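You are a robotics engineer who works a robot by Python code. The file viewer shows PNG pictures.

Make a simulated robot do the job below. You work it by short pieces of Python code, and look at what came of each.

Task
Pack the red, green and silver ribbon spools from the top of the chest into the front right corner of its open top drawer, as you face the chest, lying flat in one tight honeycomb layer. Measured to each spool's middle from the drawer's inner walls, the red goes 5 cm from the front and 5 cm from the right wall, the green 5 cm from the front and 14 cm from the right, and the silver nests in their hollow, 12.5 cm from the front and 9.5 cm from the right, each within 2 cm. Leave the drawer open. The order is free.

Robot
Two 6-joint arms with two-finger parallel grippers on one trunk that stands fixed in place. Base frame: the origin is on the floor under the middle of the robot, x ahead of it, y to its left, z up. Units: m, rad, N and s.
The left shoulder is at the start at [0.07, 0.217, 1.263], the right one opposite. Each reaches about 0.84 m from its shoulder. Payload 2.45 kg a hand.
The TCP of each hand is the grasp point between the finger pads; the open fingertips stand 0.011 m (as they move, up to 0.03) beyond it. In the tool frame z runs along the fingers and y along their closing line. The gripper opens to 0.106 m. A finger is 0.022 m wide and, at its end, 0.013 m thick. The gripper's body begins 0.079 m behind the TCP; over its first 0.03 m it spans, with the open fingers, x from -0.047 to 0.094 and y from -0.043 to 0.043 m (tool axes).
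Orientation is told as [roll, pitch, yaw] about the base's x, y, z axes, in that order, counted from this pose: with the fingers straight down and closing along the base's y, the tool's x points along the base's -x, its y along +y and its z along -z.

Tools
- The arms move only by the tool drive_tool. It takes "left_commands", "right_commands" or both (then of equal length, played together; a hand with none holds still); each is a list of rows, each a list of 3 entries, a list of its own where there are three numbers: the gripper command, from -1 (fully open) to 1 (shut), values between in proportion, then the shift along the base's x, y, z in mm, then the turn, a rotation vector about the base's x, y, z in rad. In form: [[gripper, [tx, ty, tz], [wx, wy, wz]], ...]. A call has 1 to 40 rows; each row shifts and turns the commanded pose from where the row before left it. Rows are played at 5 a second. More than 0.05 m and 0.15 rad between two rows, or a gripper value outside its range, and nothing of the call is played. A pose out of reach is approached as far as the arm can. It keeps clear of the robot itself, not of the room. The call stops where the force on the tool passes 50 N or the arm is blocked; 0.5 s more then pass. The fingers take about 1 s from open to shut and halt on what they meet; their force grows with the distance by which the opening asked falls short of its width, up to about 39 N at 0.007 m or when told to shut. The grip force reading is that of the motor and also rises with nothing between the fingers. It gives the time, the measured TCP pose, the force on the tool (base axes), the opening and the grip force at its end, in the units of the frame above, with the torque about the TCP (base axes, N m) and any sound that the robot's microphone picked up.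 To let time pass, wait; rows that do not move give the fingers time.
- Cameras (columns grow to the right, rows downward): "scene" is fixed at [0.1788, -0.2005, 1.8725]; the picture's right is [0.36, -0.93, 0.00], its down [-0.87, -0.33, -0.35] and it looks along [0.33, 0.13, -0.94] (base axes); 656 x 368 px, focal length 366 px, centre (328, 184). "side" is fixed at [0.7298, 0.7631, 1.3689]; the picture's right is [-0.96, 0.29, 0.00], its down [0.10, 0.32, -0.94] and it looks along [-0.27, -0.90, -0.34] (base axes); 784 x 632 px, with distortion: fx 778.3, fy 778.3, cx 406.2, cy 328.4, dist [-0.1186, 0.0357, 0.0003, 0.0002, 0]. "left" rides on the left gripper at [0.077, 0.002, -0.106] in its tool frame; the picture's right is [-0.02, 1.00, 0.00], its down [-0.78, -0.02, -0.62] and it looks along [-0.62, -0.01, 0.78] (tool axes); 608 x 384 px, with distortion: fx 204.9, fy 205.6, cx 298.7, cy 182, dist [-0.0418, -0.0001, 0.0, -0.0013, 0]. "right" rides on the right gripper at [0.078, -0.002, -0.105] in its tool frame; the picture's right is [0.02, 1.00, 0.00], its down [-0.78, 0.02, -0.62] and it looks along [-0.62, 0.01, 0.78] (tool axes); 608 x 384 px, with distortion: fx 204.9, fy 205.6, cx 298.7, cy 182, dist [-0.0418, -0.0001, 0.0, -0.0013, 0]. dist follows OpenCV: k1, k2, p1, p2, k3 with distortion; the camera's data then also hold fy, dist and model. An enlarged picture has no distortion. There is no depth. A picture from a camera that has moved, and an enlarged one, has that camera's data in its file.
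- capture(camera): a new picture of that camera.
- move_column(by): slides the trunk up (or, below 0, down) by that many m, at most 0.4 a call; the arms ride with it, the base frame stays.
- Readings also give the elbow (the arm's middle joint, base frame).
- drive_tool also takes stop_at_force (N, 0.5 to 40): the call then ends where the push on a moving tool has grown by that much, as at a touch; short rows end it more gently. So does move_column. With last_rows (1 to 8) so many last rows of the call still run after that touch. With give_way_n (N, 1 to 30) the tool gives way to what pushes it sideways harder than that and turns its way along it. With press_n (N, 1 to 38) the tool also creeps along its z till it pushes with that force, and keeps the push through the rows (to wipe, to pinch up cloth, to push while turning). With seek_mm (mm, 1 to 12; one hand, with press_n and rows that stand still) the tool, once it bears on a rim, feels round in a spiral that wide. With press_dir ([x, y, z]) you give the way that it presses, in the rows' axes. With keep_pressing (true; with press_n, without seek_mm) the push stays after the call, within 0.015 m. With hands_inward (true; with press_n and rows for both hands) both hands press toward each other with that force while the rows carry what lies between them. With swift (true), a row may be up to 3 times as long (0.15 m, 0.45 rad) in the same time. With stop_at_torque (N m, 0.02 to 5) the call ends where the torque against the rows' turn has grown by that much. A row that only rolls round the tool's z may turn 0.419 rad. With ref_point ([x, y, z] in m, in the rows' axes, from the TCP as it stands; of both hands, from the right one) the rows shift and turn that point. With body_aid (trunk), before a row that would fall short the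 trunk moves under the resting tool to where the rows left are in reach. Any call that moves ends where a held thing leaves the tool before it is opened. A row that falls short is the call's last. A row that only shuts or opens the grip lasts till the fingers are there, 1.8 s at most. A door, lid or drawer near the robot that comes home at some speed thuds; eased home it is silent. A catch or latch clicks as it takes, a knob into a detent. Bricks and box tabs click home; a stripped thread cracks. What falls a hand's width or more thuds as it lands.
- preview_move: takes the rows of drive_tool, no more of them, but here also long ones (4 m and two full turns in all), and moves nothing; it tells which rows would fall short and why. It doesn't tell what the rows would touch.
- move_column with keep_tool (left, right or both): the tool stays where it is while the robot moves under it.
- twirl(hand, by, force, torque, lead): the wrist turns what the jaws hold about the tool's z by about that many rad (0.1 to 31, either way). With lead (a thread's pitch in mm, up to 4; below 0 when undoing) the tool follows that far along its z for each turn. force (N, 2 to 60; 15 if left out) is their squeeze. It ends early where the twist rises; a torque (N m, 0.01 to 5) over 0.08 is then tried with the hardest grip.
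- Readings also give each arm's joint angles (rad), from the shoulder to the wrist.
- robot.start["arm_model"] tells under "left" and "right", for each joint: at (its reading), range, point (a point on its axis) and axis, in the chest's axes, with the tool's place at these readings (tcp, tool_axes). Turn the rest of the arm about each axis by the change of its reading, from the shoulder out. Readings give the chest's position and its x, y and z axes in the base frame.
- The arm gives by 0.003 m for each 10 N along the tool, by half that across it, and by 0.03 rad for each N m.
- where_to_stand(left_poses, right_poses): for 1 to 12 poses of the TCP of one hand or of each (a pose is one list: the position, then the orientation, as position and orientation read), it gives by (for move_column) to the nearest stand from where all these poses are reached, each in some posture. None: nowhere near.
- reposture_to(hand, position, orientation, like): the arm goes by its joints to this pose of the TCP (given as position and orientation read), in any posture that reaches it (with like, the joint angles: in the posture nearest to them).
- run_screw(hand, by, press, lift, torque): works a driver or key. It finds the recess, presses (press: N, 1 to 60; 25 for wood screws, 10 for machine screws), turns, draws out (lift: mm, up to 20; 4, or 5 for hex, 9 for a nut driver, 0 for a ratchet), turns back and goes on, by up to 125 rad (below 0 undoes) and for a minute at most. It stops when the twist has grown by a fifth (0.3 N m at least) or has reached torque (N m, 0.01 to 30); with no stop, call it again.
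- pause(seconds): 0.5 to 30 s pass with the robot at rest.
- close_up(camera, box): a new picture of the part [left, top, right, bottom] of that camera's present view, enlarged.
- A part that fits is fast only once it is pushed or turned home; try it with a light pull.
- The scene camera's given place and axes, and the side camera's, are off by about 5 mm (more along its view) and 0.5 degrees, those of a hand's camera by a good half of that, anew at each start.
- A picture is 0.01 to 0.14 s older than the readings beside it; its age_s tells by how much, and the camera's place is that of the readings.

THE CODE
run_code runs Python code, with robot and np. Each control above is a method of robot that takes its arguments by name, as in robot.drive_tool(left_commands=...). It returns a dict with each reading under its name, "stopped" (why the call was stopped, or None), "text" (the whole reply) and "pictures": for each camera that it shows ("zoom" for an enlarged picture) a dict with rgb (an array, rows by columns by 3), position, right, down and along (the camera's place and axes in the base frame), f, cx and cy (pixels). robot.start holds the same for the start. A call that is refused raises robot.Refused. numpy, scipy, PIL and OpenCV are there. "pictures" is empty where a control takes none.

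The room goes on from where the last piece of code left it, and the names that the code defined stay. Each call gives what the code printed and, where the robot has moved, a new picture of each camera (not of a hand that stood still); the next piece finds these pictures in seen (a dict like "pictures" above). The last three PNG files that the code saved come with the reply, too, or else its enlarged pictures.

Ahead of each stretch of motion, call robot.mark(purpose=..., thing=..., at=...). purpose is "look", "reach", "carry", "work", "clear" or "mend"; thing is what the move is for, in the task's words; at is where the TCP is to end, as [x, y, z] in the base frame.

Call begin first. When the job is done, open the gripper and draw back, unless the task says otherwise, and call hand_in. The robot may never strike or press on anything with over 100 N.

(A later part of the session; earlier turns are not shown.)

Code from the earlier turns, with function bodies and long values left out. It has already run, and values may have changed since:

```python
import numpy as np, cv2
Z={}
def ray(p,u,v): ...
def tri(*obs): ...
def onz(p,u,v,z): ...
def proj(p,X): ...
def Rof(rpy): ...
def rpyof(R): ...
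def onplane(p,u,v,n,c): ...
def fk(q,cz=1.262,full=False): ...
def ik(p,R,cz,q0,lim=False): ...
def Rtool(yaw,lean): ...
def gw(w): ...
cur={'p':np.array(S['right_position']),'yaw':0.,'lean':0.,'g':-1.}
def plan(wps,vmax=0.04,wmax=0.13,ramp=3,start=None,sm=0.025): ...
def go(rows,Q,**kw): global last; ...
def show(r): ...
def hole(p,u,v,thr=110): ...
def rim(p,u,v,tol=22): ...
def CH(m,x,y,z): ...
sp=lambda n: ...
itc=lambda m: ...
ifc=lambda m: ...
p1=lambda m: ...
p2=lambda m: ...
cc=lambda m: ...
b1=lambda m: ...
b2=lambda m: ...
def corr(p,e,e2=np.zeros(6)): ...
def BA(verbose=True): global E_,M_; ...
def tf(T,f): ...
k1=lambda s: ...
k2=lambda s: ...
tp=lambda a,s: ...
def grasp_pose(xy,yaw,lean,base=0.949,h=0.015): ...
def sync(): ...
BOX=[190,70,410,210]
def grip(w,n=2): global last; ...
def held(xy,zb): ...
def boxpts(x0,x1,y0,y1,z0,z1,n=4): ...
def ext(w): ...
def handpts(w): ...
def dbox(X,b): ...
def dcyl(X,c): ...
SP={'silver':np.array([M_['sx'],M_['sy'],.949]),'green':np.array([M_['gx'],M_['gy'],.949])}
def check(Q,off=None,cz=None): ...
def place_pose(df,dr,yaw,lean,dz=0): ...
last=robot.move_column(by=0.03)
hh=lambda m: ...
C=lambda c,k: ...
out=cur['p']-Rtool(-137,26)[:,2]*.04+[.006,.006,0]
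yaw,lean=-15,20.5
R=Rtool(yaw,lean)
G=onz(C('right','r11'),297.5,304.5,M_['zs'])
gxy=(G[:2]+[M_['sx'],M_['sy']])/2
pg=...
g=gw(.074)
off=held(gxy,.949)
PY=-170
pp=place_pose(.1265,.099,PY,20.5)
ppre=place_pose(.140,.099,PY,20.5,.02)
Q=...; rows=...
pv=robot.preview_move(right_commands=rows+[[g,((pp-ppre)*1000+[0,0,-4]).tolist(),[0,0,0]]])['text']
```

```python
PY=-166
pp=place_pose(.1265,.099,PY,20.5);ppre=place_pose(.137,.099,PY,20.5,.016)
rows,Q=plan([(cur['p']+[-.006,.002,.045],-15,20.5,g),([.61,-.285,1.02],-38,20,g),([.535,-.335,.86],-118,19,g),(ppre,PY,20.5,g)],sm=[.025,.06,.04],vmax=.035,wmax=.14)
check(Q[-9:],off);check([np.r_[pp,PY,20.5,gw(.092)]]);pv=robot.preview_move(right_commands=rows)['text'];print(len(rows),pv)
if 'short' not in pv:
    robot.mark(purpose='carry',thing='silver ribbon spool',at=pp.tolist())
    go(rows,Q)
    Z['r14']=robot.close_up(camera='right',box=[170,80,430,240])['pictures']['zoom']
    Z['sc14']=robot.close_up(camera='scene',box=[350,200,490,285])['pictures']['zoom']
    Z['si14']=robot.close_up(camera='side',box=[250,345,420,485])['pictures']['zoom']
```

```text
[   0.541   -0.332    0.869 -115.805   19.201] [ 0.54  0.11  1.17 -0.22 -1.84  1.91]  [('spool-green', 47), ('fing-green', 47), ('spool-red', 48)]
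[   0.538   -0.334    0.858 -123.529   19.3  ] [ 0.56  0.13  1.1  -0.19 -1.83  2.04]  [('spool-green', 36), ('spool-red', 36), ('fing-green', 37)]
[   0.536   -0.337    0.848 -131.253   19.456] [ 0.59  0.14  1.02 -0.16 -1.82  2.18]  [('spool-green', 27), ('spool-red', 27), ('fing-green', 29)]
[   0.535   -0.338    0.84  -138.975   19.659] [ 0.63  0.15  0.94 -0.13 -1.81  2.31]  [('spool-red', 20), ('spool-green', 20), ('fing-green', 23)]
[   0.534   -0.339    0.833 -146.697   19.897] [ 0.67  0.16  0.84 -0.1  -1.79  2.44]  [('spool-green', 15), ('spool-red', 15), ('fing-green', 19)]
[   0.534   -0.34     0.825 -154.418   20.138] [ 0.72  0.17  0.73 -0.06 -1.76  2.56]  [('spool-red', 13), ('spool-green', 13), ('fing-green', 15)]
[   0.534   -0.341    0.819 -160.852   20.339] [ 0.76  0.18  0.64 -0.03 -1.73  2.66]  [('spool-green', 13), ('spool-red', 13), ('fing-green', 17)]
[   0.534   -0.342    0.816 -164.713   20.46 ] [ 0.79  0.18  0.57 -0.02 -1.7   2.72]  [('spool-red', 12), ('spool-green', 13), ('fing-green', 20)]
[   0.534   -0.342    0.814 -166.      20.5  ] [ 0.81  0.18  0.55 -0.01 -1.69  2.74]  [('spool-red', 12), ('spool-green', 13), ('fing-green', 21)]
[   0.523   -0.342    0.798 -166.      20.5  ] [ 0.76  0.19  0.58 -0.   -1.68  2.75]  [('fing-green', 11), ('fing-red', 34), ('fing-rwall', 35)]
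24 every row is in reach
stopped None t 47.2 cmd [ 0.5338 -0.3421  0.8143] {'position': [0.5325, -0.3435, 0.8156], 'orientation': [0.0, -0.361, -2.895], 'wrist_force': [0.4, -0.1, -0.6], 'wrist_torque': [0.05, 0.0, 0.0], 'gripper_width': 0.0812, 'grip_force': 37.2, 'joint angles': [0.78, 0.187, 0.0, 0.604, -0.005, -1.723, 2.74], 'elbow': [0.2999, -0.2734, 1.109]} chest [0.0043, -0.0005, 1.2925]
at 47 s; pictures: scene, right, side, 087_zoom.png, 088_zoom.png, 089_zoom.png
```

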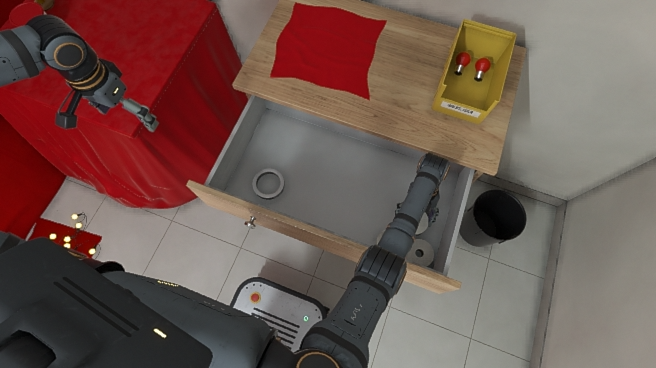

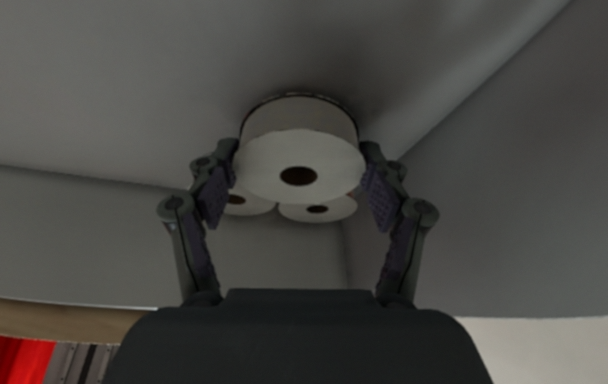

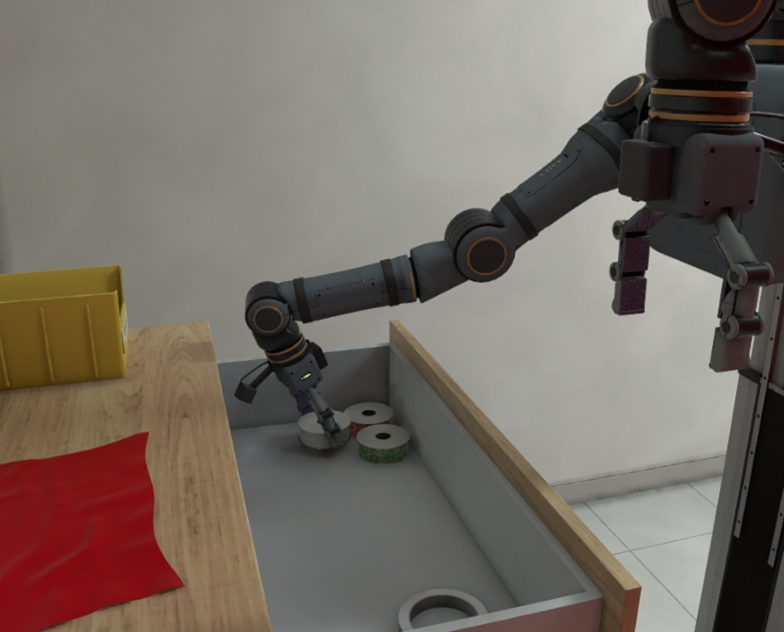

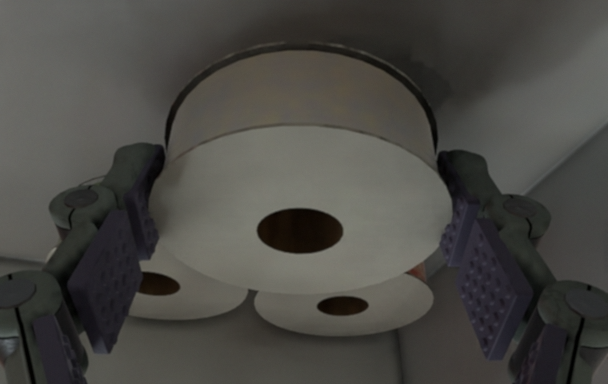

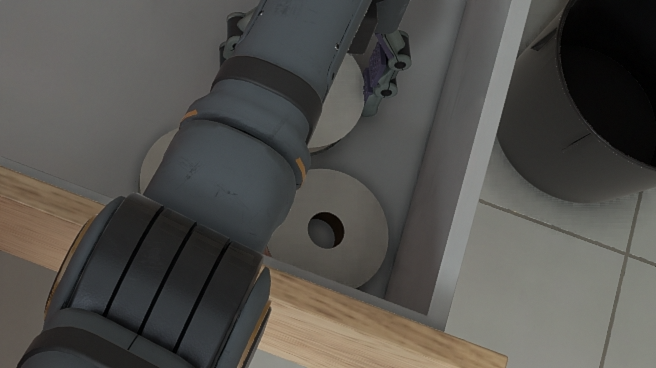

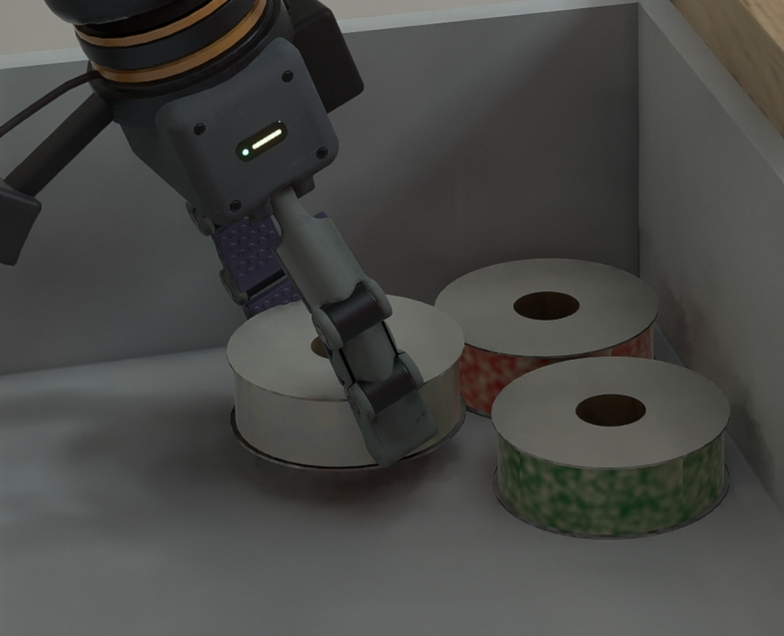

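```python
Xs,e=tri((C('right','r14'),300,231),(C('side','si14'),346,346));Xk=np.array(last['right_position'])+Rof(last['right_orientation'])@off+[0,0,.028];print(Xs,e,Xk)
print(tri((C('right','r14'),342.5,306),(C('side','si14'),546,305.5)),tri((C('right','r14'),154,284),(C('side','si14'),610,410)))
now=(Xs+Xk)/2
tgt=np.array([.5152,-.3438]);d=tgt-now[:2];print(d)
if np.linalg.norm(d-[-.009,0])<.005:
    sync();pp=np.r_[cur['p'][:2]+d,pp[2]]
    rows,Q=plan([(pp+[0,0,.007],PY,20.5,g),(pp+[0,0,-.004],PY,20.5,g)],vmax=.005,sm=.005)
    go(rows,Q,stop_at_force=3);print(pp)
    Z['si15']=robot.close_up(camera='side',box=[270,350,440,490])['pictures']['zoom']
    Z['r15']=robot.close_up(camera='right',box=[170,80,430,240])['pictures']['zoom']
```

```text
[ 0.5253 -0.3441  0.8129] [0.0003, 0.0003] [ 0.5248 -0.3454  0.8143]
(array([ 0.441 , -0.3884,  0.7965]), [0.0, 0.0]) (array([ 0.4398, -0.3014,  0.7961]), [0.0002, 0.0002])
[-0.0099  0.001 ]
stopped stopped in row 8 (right hand): the force on the tool changed by as much as was asked; the commanded pose now lies on the row's line, as far along as the tool got t 49.3 cmd [ 0.5226 -0.3425  0.7943] {'position': [0.5226, -0.3423, 0.7977], 'orientation': [0.0, -0.361, -2.893], 'wrist_force': [-0.3, 0.1, -0.2], 'wrist_torque': [0.0, 0.0, -0.02], 'gripper_width': 0.0812, 'grip_force': 36.1, 'joint angles': [0.731, 0.187, 0.0, 0.634, 0.002, -1.707, 2.745], 'elbow': [0.2862, -0.2709, 1.0936]} chest [0.0046, -0.0007, 1.2925]
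[ 0.5226 -0.3425  0.7983]
at 49 s; pictures: scene, right, side, 092_zoom.png, 093_zoom.png
```

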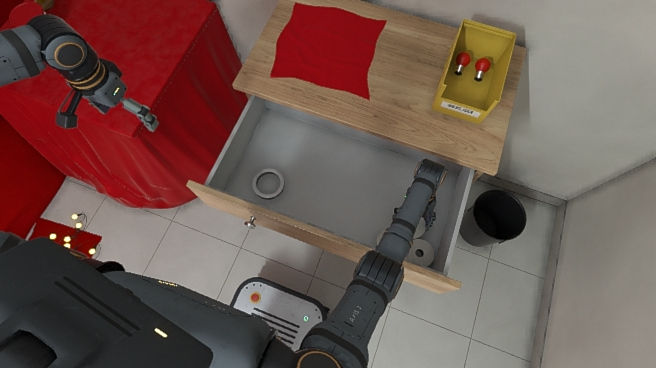

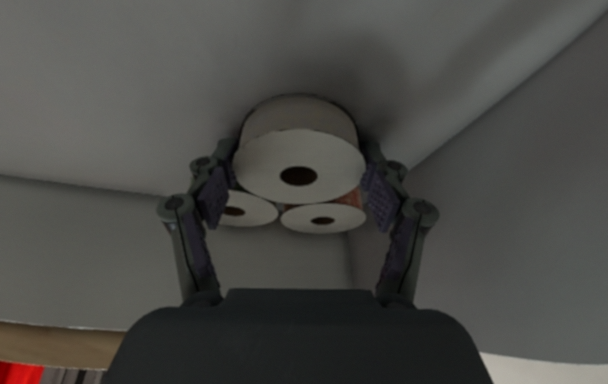

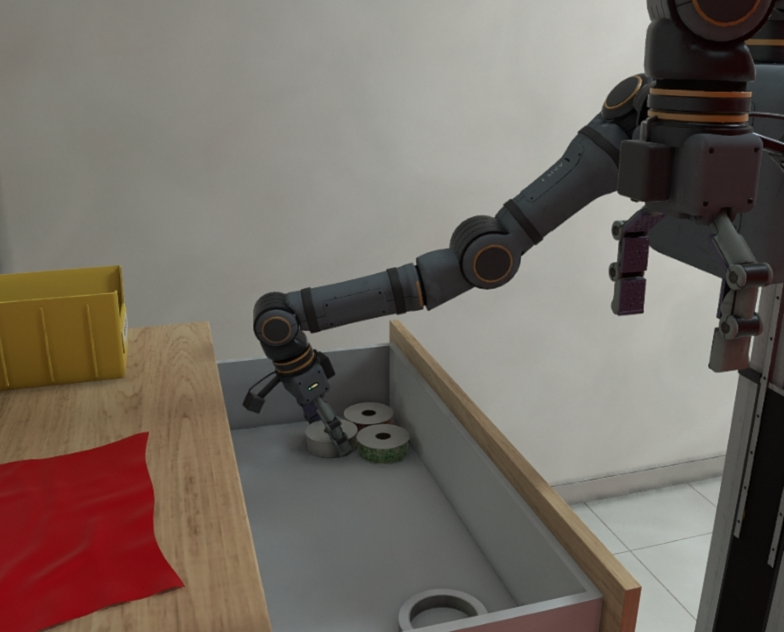

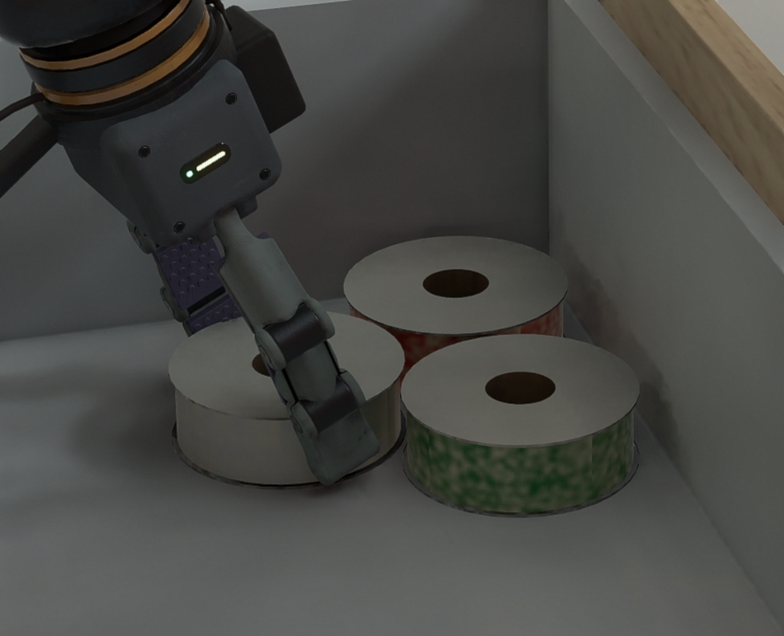

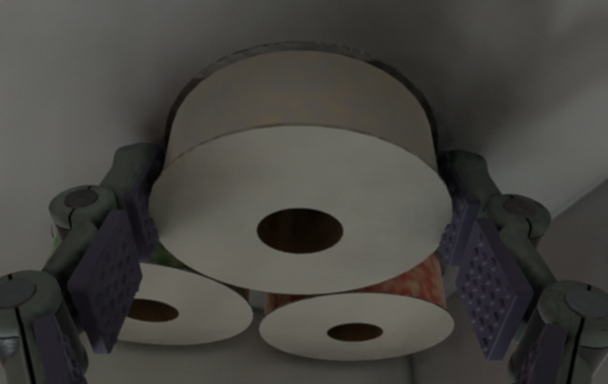

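```python
sync();SP['silver']=np.array([.5152,-.3438,.769])
end=np.array([.54,-.28,1.04])
robot.mark(purpose='clear',thing='silver ribbon spool',at=end.tolist())
grip(.094,1);g=cur['g']
rows,Q=plan([(cur['p']+[.002,0,.045],PY,17,g),([.53,-.315,.93],-152,4,-1),(end,-135,-8,-1)],sm=[.015,.04],vmax=.03,ramp=4)
check(Q);pv=robot.preview_move(right_commands=rows)['text'];print(len(rows),pv)
if 'short' not in pv:
    go(rows,Q)
    Z['sc16']=robot.close_up(camera='scene',box=[350,200,490,285])['pictures']['zoom']
    Z['si16']=robot.close_up(camera='side',box=[270,350,440,490])['pictures']['zoom']
```

```text
stopped None t 50.0 cmd [ 0.5226 -0.3423  0.7977] {'position': [0.5237, -0.3407, 0.7984], 'orientation': [0.0, -0.363, -2.893], 'wrist_force': [-0.5, -0.8, -0.4], 'mean force': [0.11, -0.36, -0.27], 'wrist_torque': [0.0, -0.02, -0.02], 'gripper_width': 0.094, 'grip_force': 0.1, 'joint angles': [0.742, 0.185, 0.0, 0.616, 0.0, -1.7, 2.745], 'elbow': [0.2888, -0.2748, 1.0965]} chest [0.0041, -0.0005, 1.2925]
[   0.523   -0.342    0.798 -166.      20.5  ] [ 0.75  0.19  0.58  0.   -1.68  2.75]  [('fing-silver', 4), ('fing-green', 11), ('fing-rwall', 34)]
[   0.523   -0.342    0.802 -166.      20.127] [ 0.73  0.19  0.63  0.01 -1.7   2.75]  [('fing-silver', 4), ('fing-green', 11), ('fing-rwall', 34)]
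[   0.523   -0.342    0.814 -166.      19.221] [ 0.69  0.2   0.74  0.02 -1.76  2.75]  [('fing-silver', 4), ('fing-green', 12), ('cam-top', 32)]
[   0.524   -0.342    0.833 -165.935   17.755] [ 0.65  0.21  0.87  0.05 -1.82  2.75]  [('fing-silver', 16), ('fing-green', 25), ('cam-top', 29)]
[   0.526   -0.338    0.857 -163.629   14.798] [ 0.59  0.22  1.05  0.08 -1.89  2.73]  [('cam-top', 34), ('fing-rwall', 38), ('fing-silver', 41)]
[   0.527   -0.33     0.884 -159.439   10.907] [ 0.54  0.23  1.22  0.11 -1.94  2.68]  [('fing-rwall', 45), ('cam-top', 47), ('fing-silver', 69)]
[   0.529   -0.321    0.91  -155.262    7.102] [ 0.51  0.24  1.36  0.16 -1.99  2.64]  [('fing-rwall', 58), ('cam-top', 66), ('arm-panel', 91)]
[   0.531   -0.313    0.936 -151.139    3.636] [ 0.5   0.25  1.46  0.21 -2.02  2.59] LIMIT [('fing-rwall', 74), ('cam-top', 94), ('arm-panel', 100)]
[   0.533   -0.305    0.962 -147.073    0.532] [ 0.5   0.26  1.54  0.26 -2.06  2.56] LIMIT [('fing-rwall', 96), ('fing-top', 110), ('arm-panel', 110)]
[   0.535   -0.297    0.988 -143.047   -2.319] [ 0.52  0.28  1.6   0.31 -2.09  2.52] LIMIT [('fing-top', 109), ('arm-panel', 119), ('fing-rwall', 120)]
[   0.537   -0.289    1.011 -139.527   -4.805] [ 0.54  0.28  1.65  0.36 -2.12  2.5 ] LIMIT [('fing-top', 113), ('arm-panel', 126), ('fing-panel', 133)]
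[   0.539   -0.284    1.027 -137.012   -6.58 ] [ 0.56  0.29  1.67  0.4  -2.14  2.48] LIMIT [('fing-top', 118), ('arm-panel', 131), ('fing-panel', 143)]
[   0.54    -0.281    1.037 -135.503   -7.645] [ 0.57  0.3   1.68  0.43 -2.15  2.47] LIMIT [('fing-top', 123), ('arm-panel', 133), ('fing-panel', 149)]
[   0.54   -0.28    1.04 -135.     -8.  ] [ 0.58  0.3   1.68  0.44 -2.15  2.47] LIMIT [('fing-top', 124), ('arm-panel', 134), ('fing-panel', 151)]
13 right hand would fall short: row 7, 8, 9, 10, 11, 12 (row 7: joint 5 at its end (1 is at the shoulder); short by 0.011 m and 0.035 rad; the last pose is in reach with the trunk moved by 0.1 m; with body_aid the robot looks for a place from which the rows are in reach)
at 50 s; pictures: scene, right, side
```

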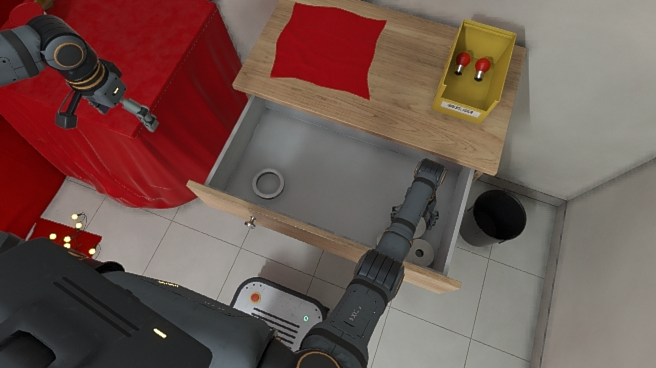

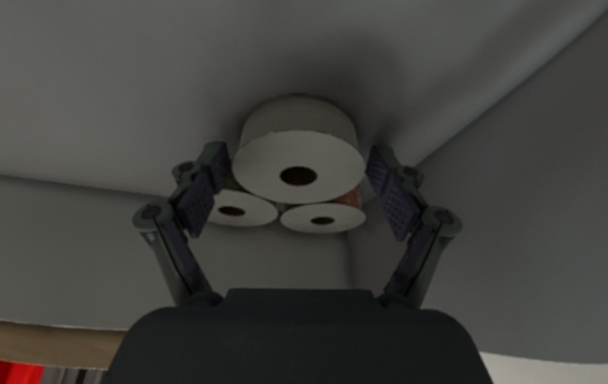

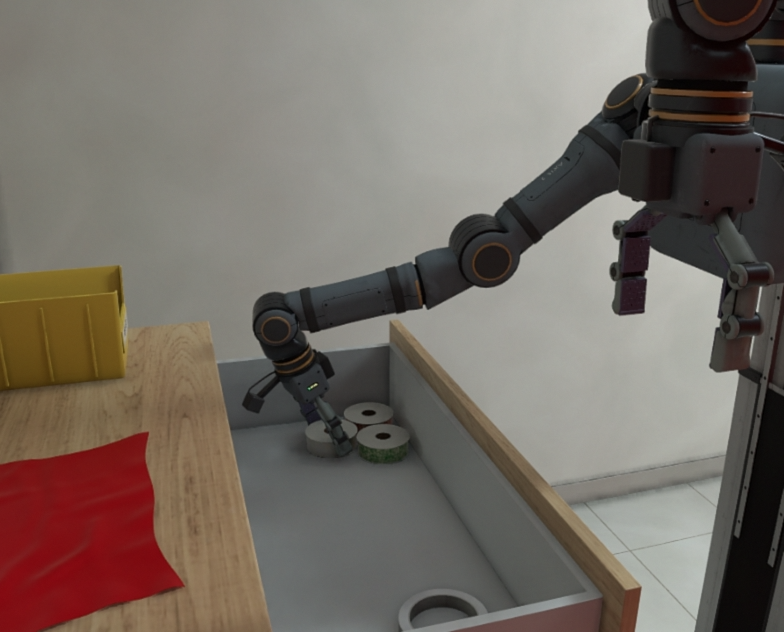

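```python
end=np.array([.575,-.25,1.02])
rows,Q=plan([(cur['p']+[.002,0,.045],PY,16,g),([.545,-.305,.925],PY,-2,-1),(end,PY,-17,-1)],sm=[.015,.04],vmax=.03,ramp=4)
check(Q);pv=robot.preview_move(right_commands=rows)['text'];print(len(rows),pv)
if 'short' not in pv:
    robot.mark(purpose='clear',thing='silver ribbon spool',at=end.tolist())
    go(rows,Q)
    Z['sc16']=robot.close_up(camera='scene',box=[350,200,490,285])['pictures']['zoom']
    Z['si16']=robot.close_up(camera='side',box=[270,350,440,490])['pictures']['zoom']
```

```text
[   0.523   -0.342    0.798 -166.      20.5  ] [ 0.75  0.19  0.58  0.   -1.68  2.75]  [('fing-silver', 4), ('fing-green', 11), ('fing-rwall', 34)]
[   0.523   -0.342    0.802 -166.      20.023] [ 0.73  0.19  0.64  0.01 -1.7   2.75]  [('fing-silver', 4), ('fing-green', 11), ('fing-rwall', 34)]
[   0.523   -0.342    0.814 -166.      18.865] [ 0.69  0.2   0.75  0.03 -1.76  2.75]  [('fing-silver', 4), ('fing-green', 12), ('cam-top', 32)]
[   0.524   -0.342    0.832 -166.      16.986] [ 0.64  0.21  0.9   0.06 -1.82  2.75]  [('fing-silver', 16), ('fing-green', 25), ('cam-top', 30)]
[   0.528   -0.336    0.856 -166.      12.994] [ 0.58  0.23  1.07  0.11 -1.88  2.77]  [('cam-top', 34), ('fing-rwall', 39), ('fing-silver', 40)]
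[   0.534   -0.325    0.881 -166.       7.695] [ 0.53  0.24  1.24  0.17 -1.9   2.81]  [('cam-top', 43), ('fing-rwall', 48), ('fing-silver', 67)]
[   0.54    -0.314    0.905 -166.       2.513] [ 0.49  0.25  1.37  0.21 -1.91  2.84]  [('fing-rwall', 62), ('cam-top', 63), ('arm-panel', 89)]
[   0.547   -0.302    0.928 -166.      -2.129] [ 0.48  0.25  1.48  0.25 -1.92  2.88]  [('fing-rwall', 78), ('cam-top', 89), ('arm-panel', 96)]
[   0.553   -0.29     0.952 -166.      -6.188] [ 0.47  0.24  1.56  0.27 -1.93  2.9 ]  [('fing-rwall', 98), ('arm-panel', 103), ('fing-top', 108)]
[   0.561   -0.276    0.974 -166.      -9.811] [ 0.48  0.22  1.62  0.27 -1.93  2.93]  [('fing-top', 102), ('arm-panel', 110), ('fing-rwall', 121)]
[   0.567   -0.265    0.994 -166.     -12.956] [ 0.49  0.21  1.66  0.27 -1.94  2.94]  [('fing-top', 101), ('arm-panel', 115), ('fing-rwall', 142)]
[   0.571   -0.257    1.009 -166.     -15.203] [ 0.5   0.19  1.69  0.27 -1.94  2.96]  [('fing-top', 103), ('arm-panel', 117), ('arm-front', 152)]
[   0.574   -0.252    1.017 -166.     -16.551] [ 0.51  0.18  1.71  0.26 -1.94  2.96]  [('fing-top', 105), ('arm-panel', 119), ('arm-front', 153)]
[   0.575   -0.25     1.02  -166.     -17.   ] [ 0.51  0.18  1.72  0.26 -1.94  2.96]  [('fing-top', 106), ('arm-panel', 119), ('arm-front', 154)]
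13 every row is in reach
stopped None t 53.6 cmd [ 0.575 -0.25   1.02 ] {'position': [0.5755, -0.2502, 1.0211], 'orientation': [-0.002, 0.295, -2.897], 'wrist_force': [0.5, 0.1, -1.2], 'wrist_torque': [0.0, -0.01, 0.03], 'gripper_width': 0.1055, 'grip_force': 0.0, 'joint angles': [0.518, 0.18, 0.0, 1.723, 0.265, -1.948, 2.965], 'elbow': [0.2399, -0.2689, 1.0521]} chest [0.0046, 0.0003, 1.2931]
at 54 s; pictures: scene, right, side, 100_zoom.png, 101_zoom.png
```

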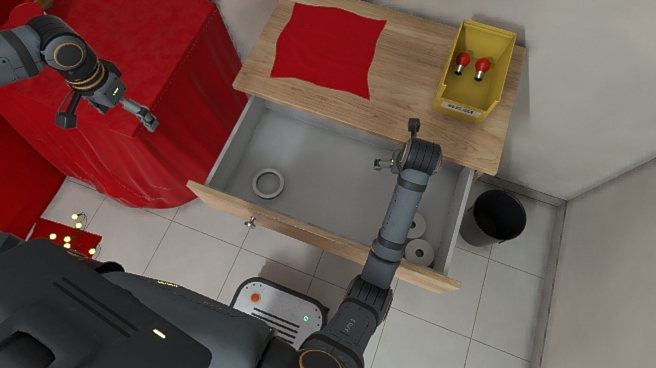

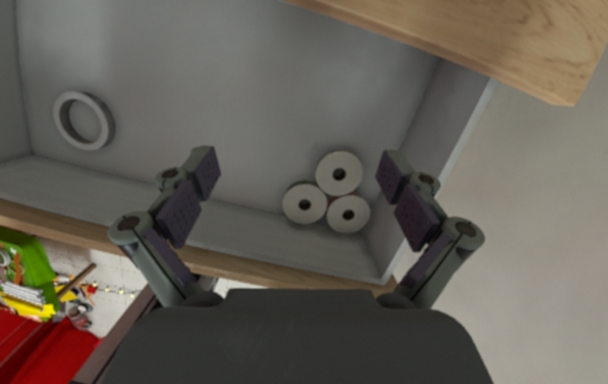

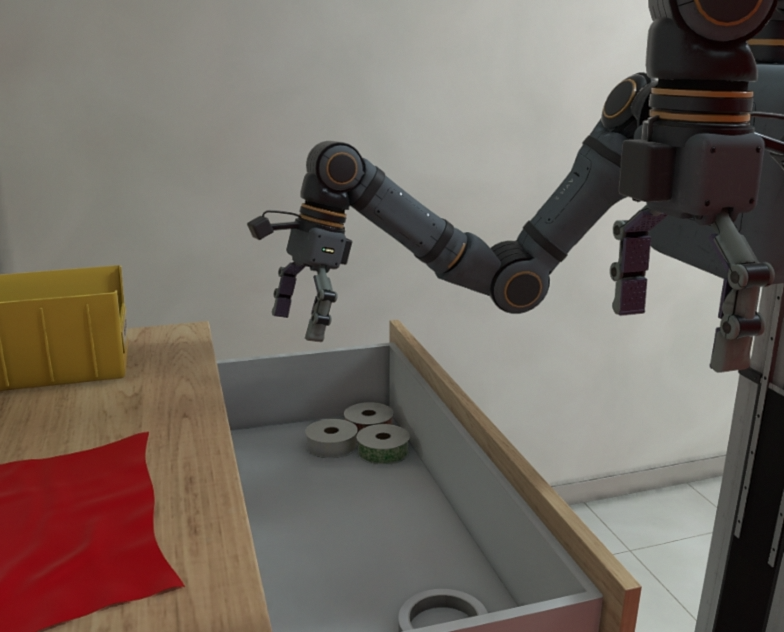

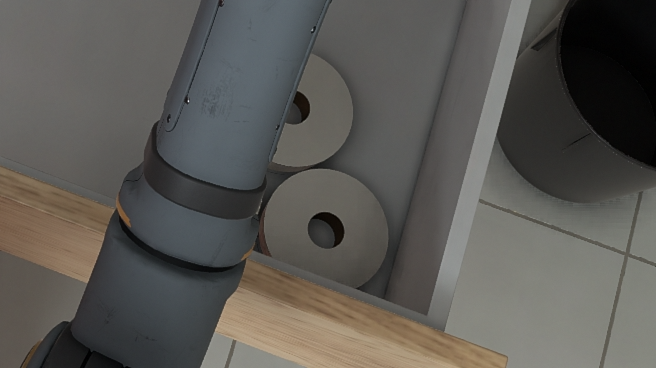

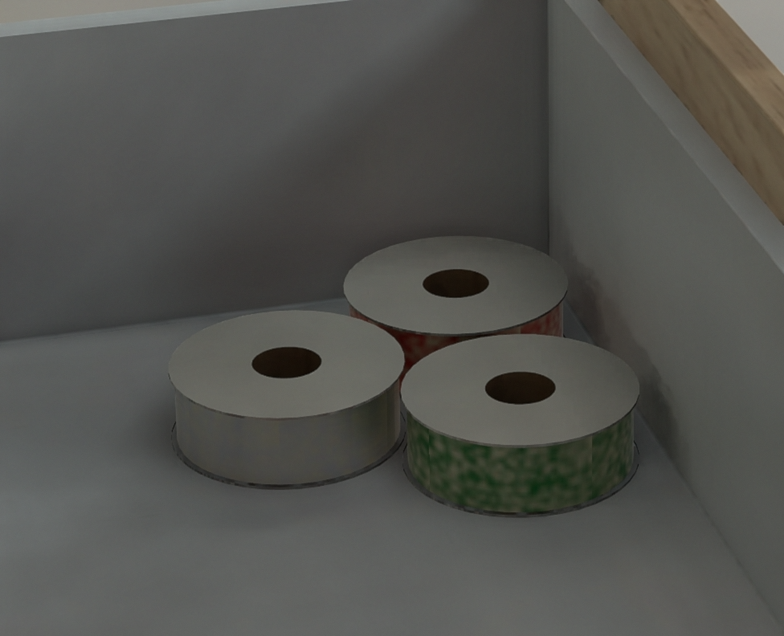

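```python
Z['r16']=robot.close_up(camera='right',box=[230,130,430,255])['pictures']['zoom']
for n,uv in [('red',(456,283)),('green',(520.5,388)),('silver',(286.5,362.5))]:
    X=onz(C('side','si16'),*uv,.7965);u=proj(C('right','r16'),X);h=hole(Z['r16'],*u,85)[0]
    Y,e=tri((C('side','si16'),*uv),(C('right','r16'),*h[0]))
    print(n,X,Y,e,h[1],'front %.1f right %.1f cm'%((Y[0]-M_['xf'])*100,(Y[1]-M_['yr'])*100))
print('corner now',proj(C('scene','sc16'),itc(M_)))
```

```text
red [ 0.4407 -0.3886  0.7965] [ 0.452  -0.379   0.7976] [0.0096, 0.0096] (363.271484375, 661.4922485351562) front 6.3 right 6.4 cm
green [ 0.4399 -0.3     0.7965] [ 0.4405 -0.3007  0.7957] [0.001, 0.001] (34.79277420043945, 39.21419906616211) front 5.1 right 14.2 cm
silver [ 0.515  -0.3425  0.7965] [ 0.5157 -0.3437  0.7957] [0.0009, 0.0009] (37.91201400756836, 42.28257369995117) front 12.7 right 9.9 cm
corner now [426.9759 315.4314]
at 54 s; pictures: 103_zoom.png
```

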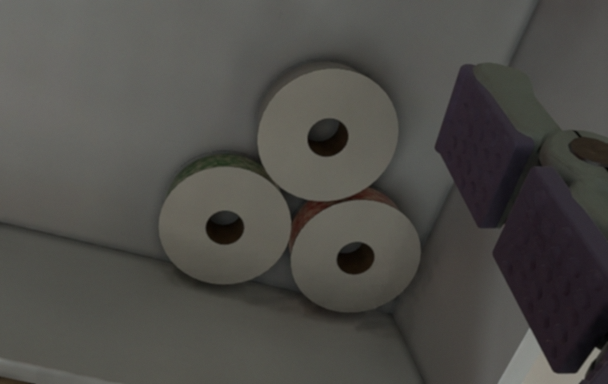

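Request:
hand_in()

```text
Handed in.
```

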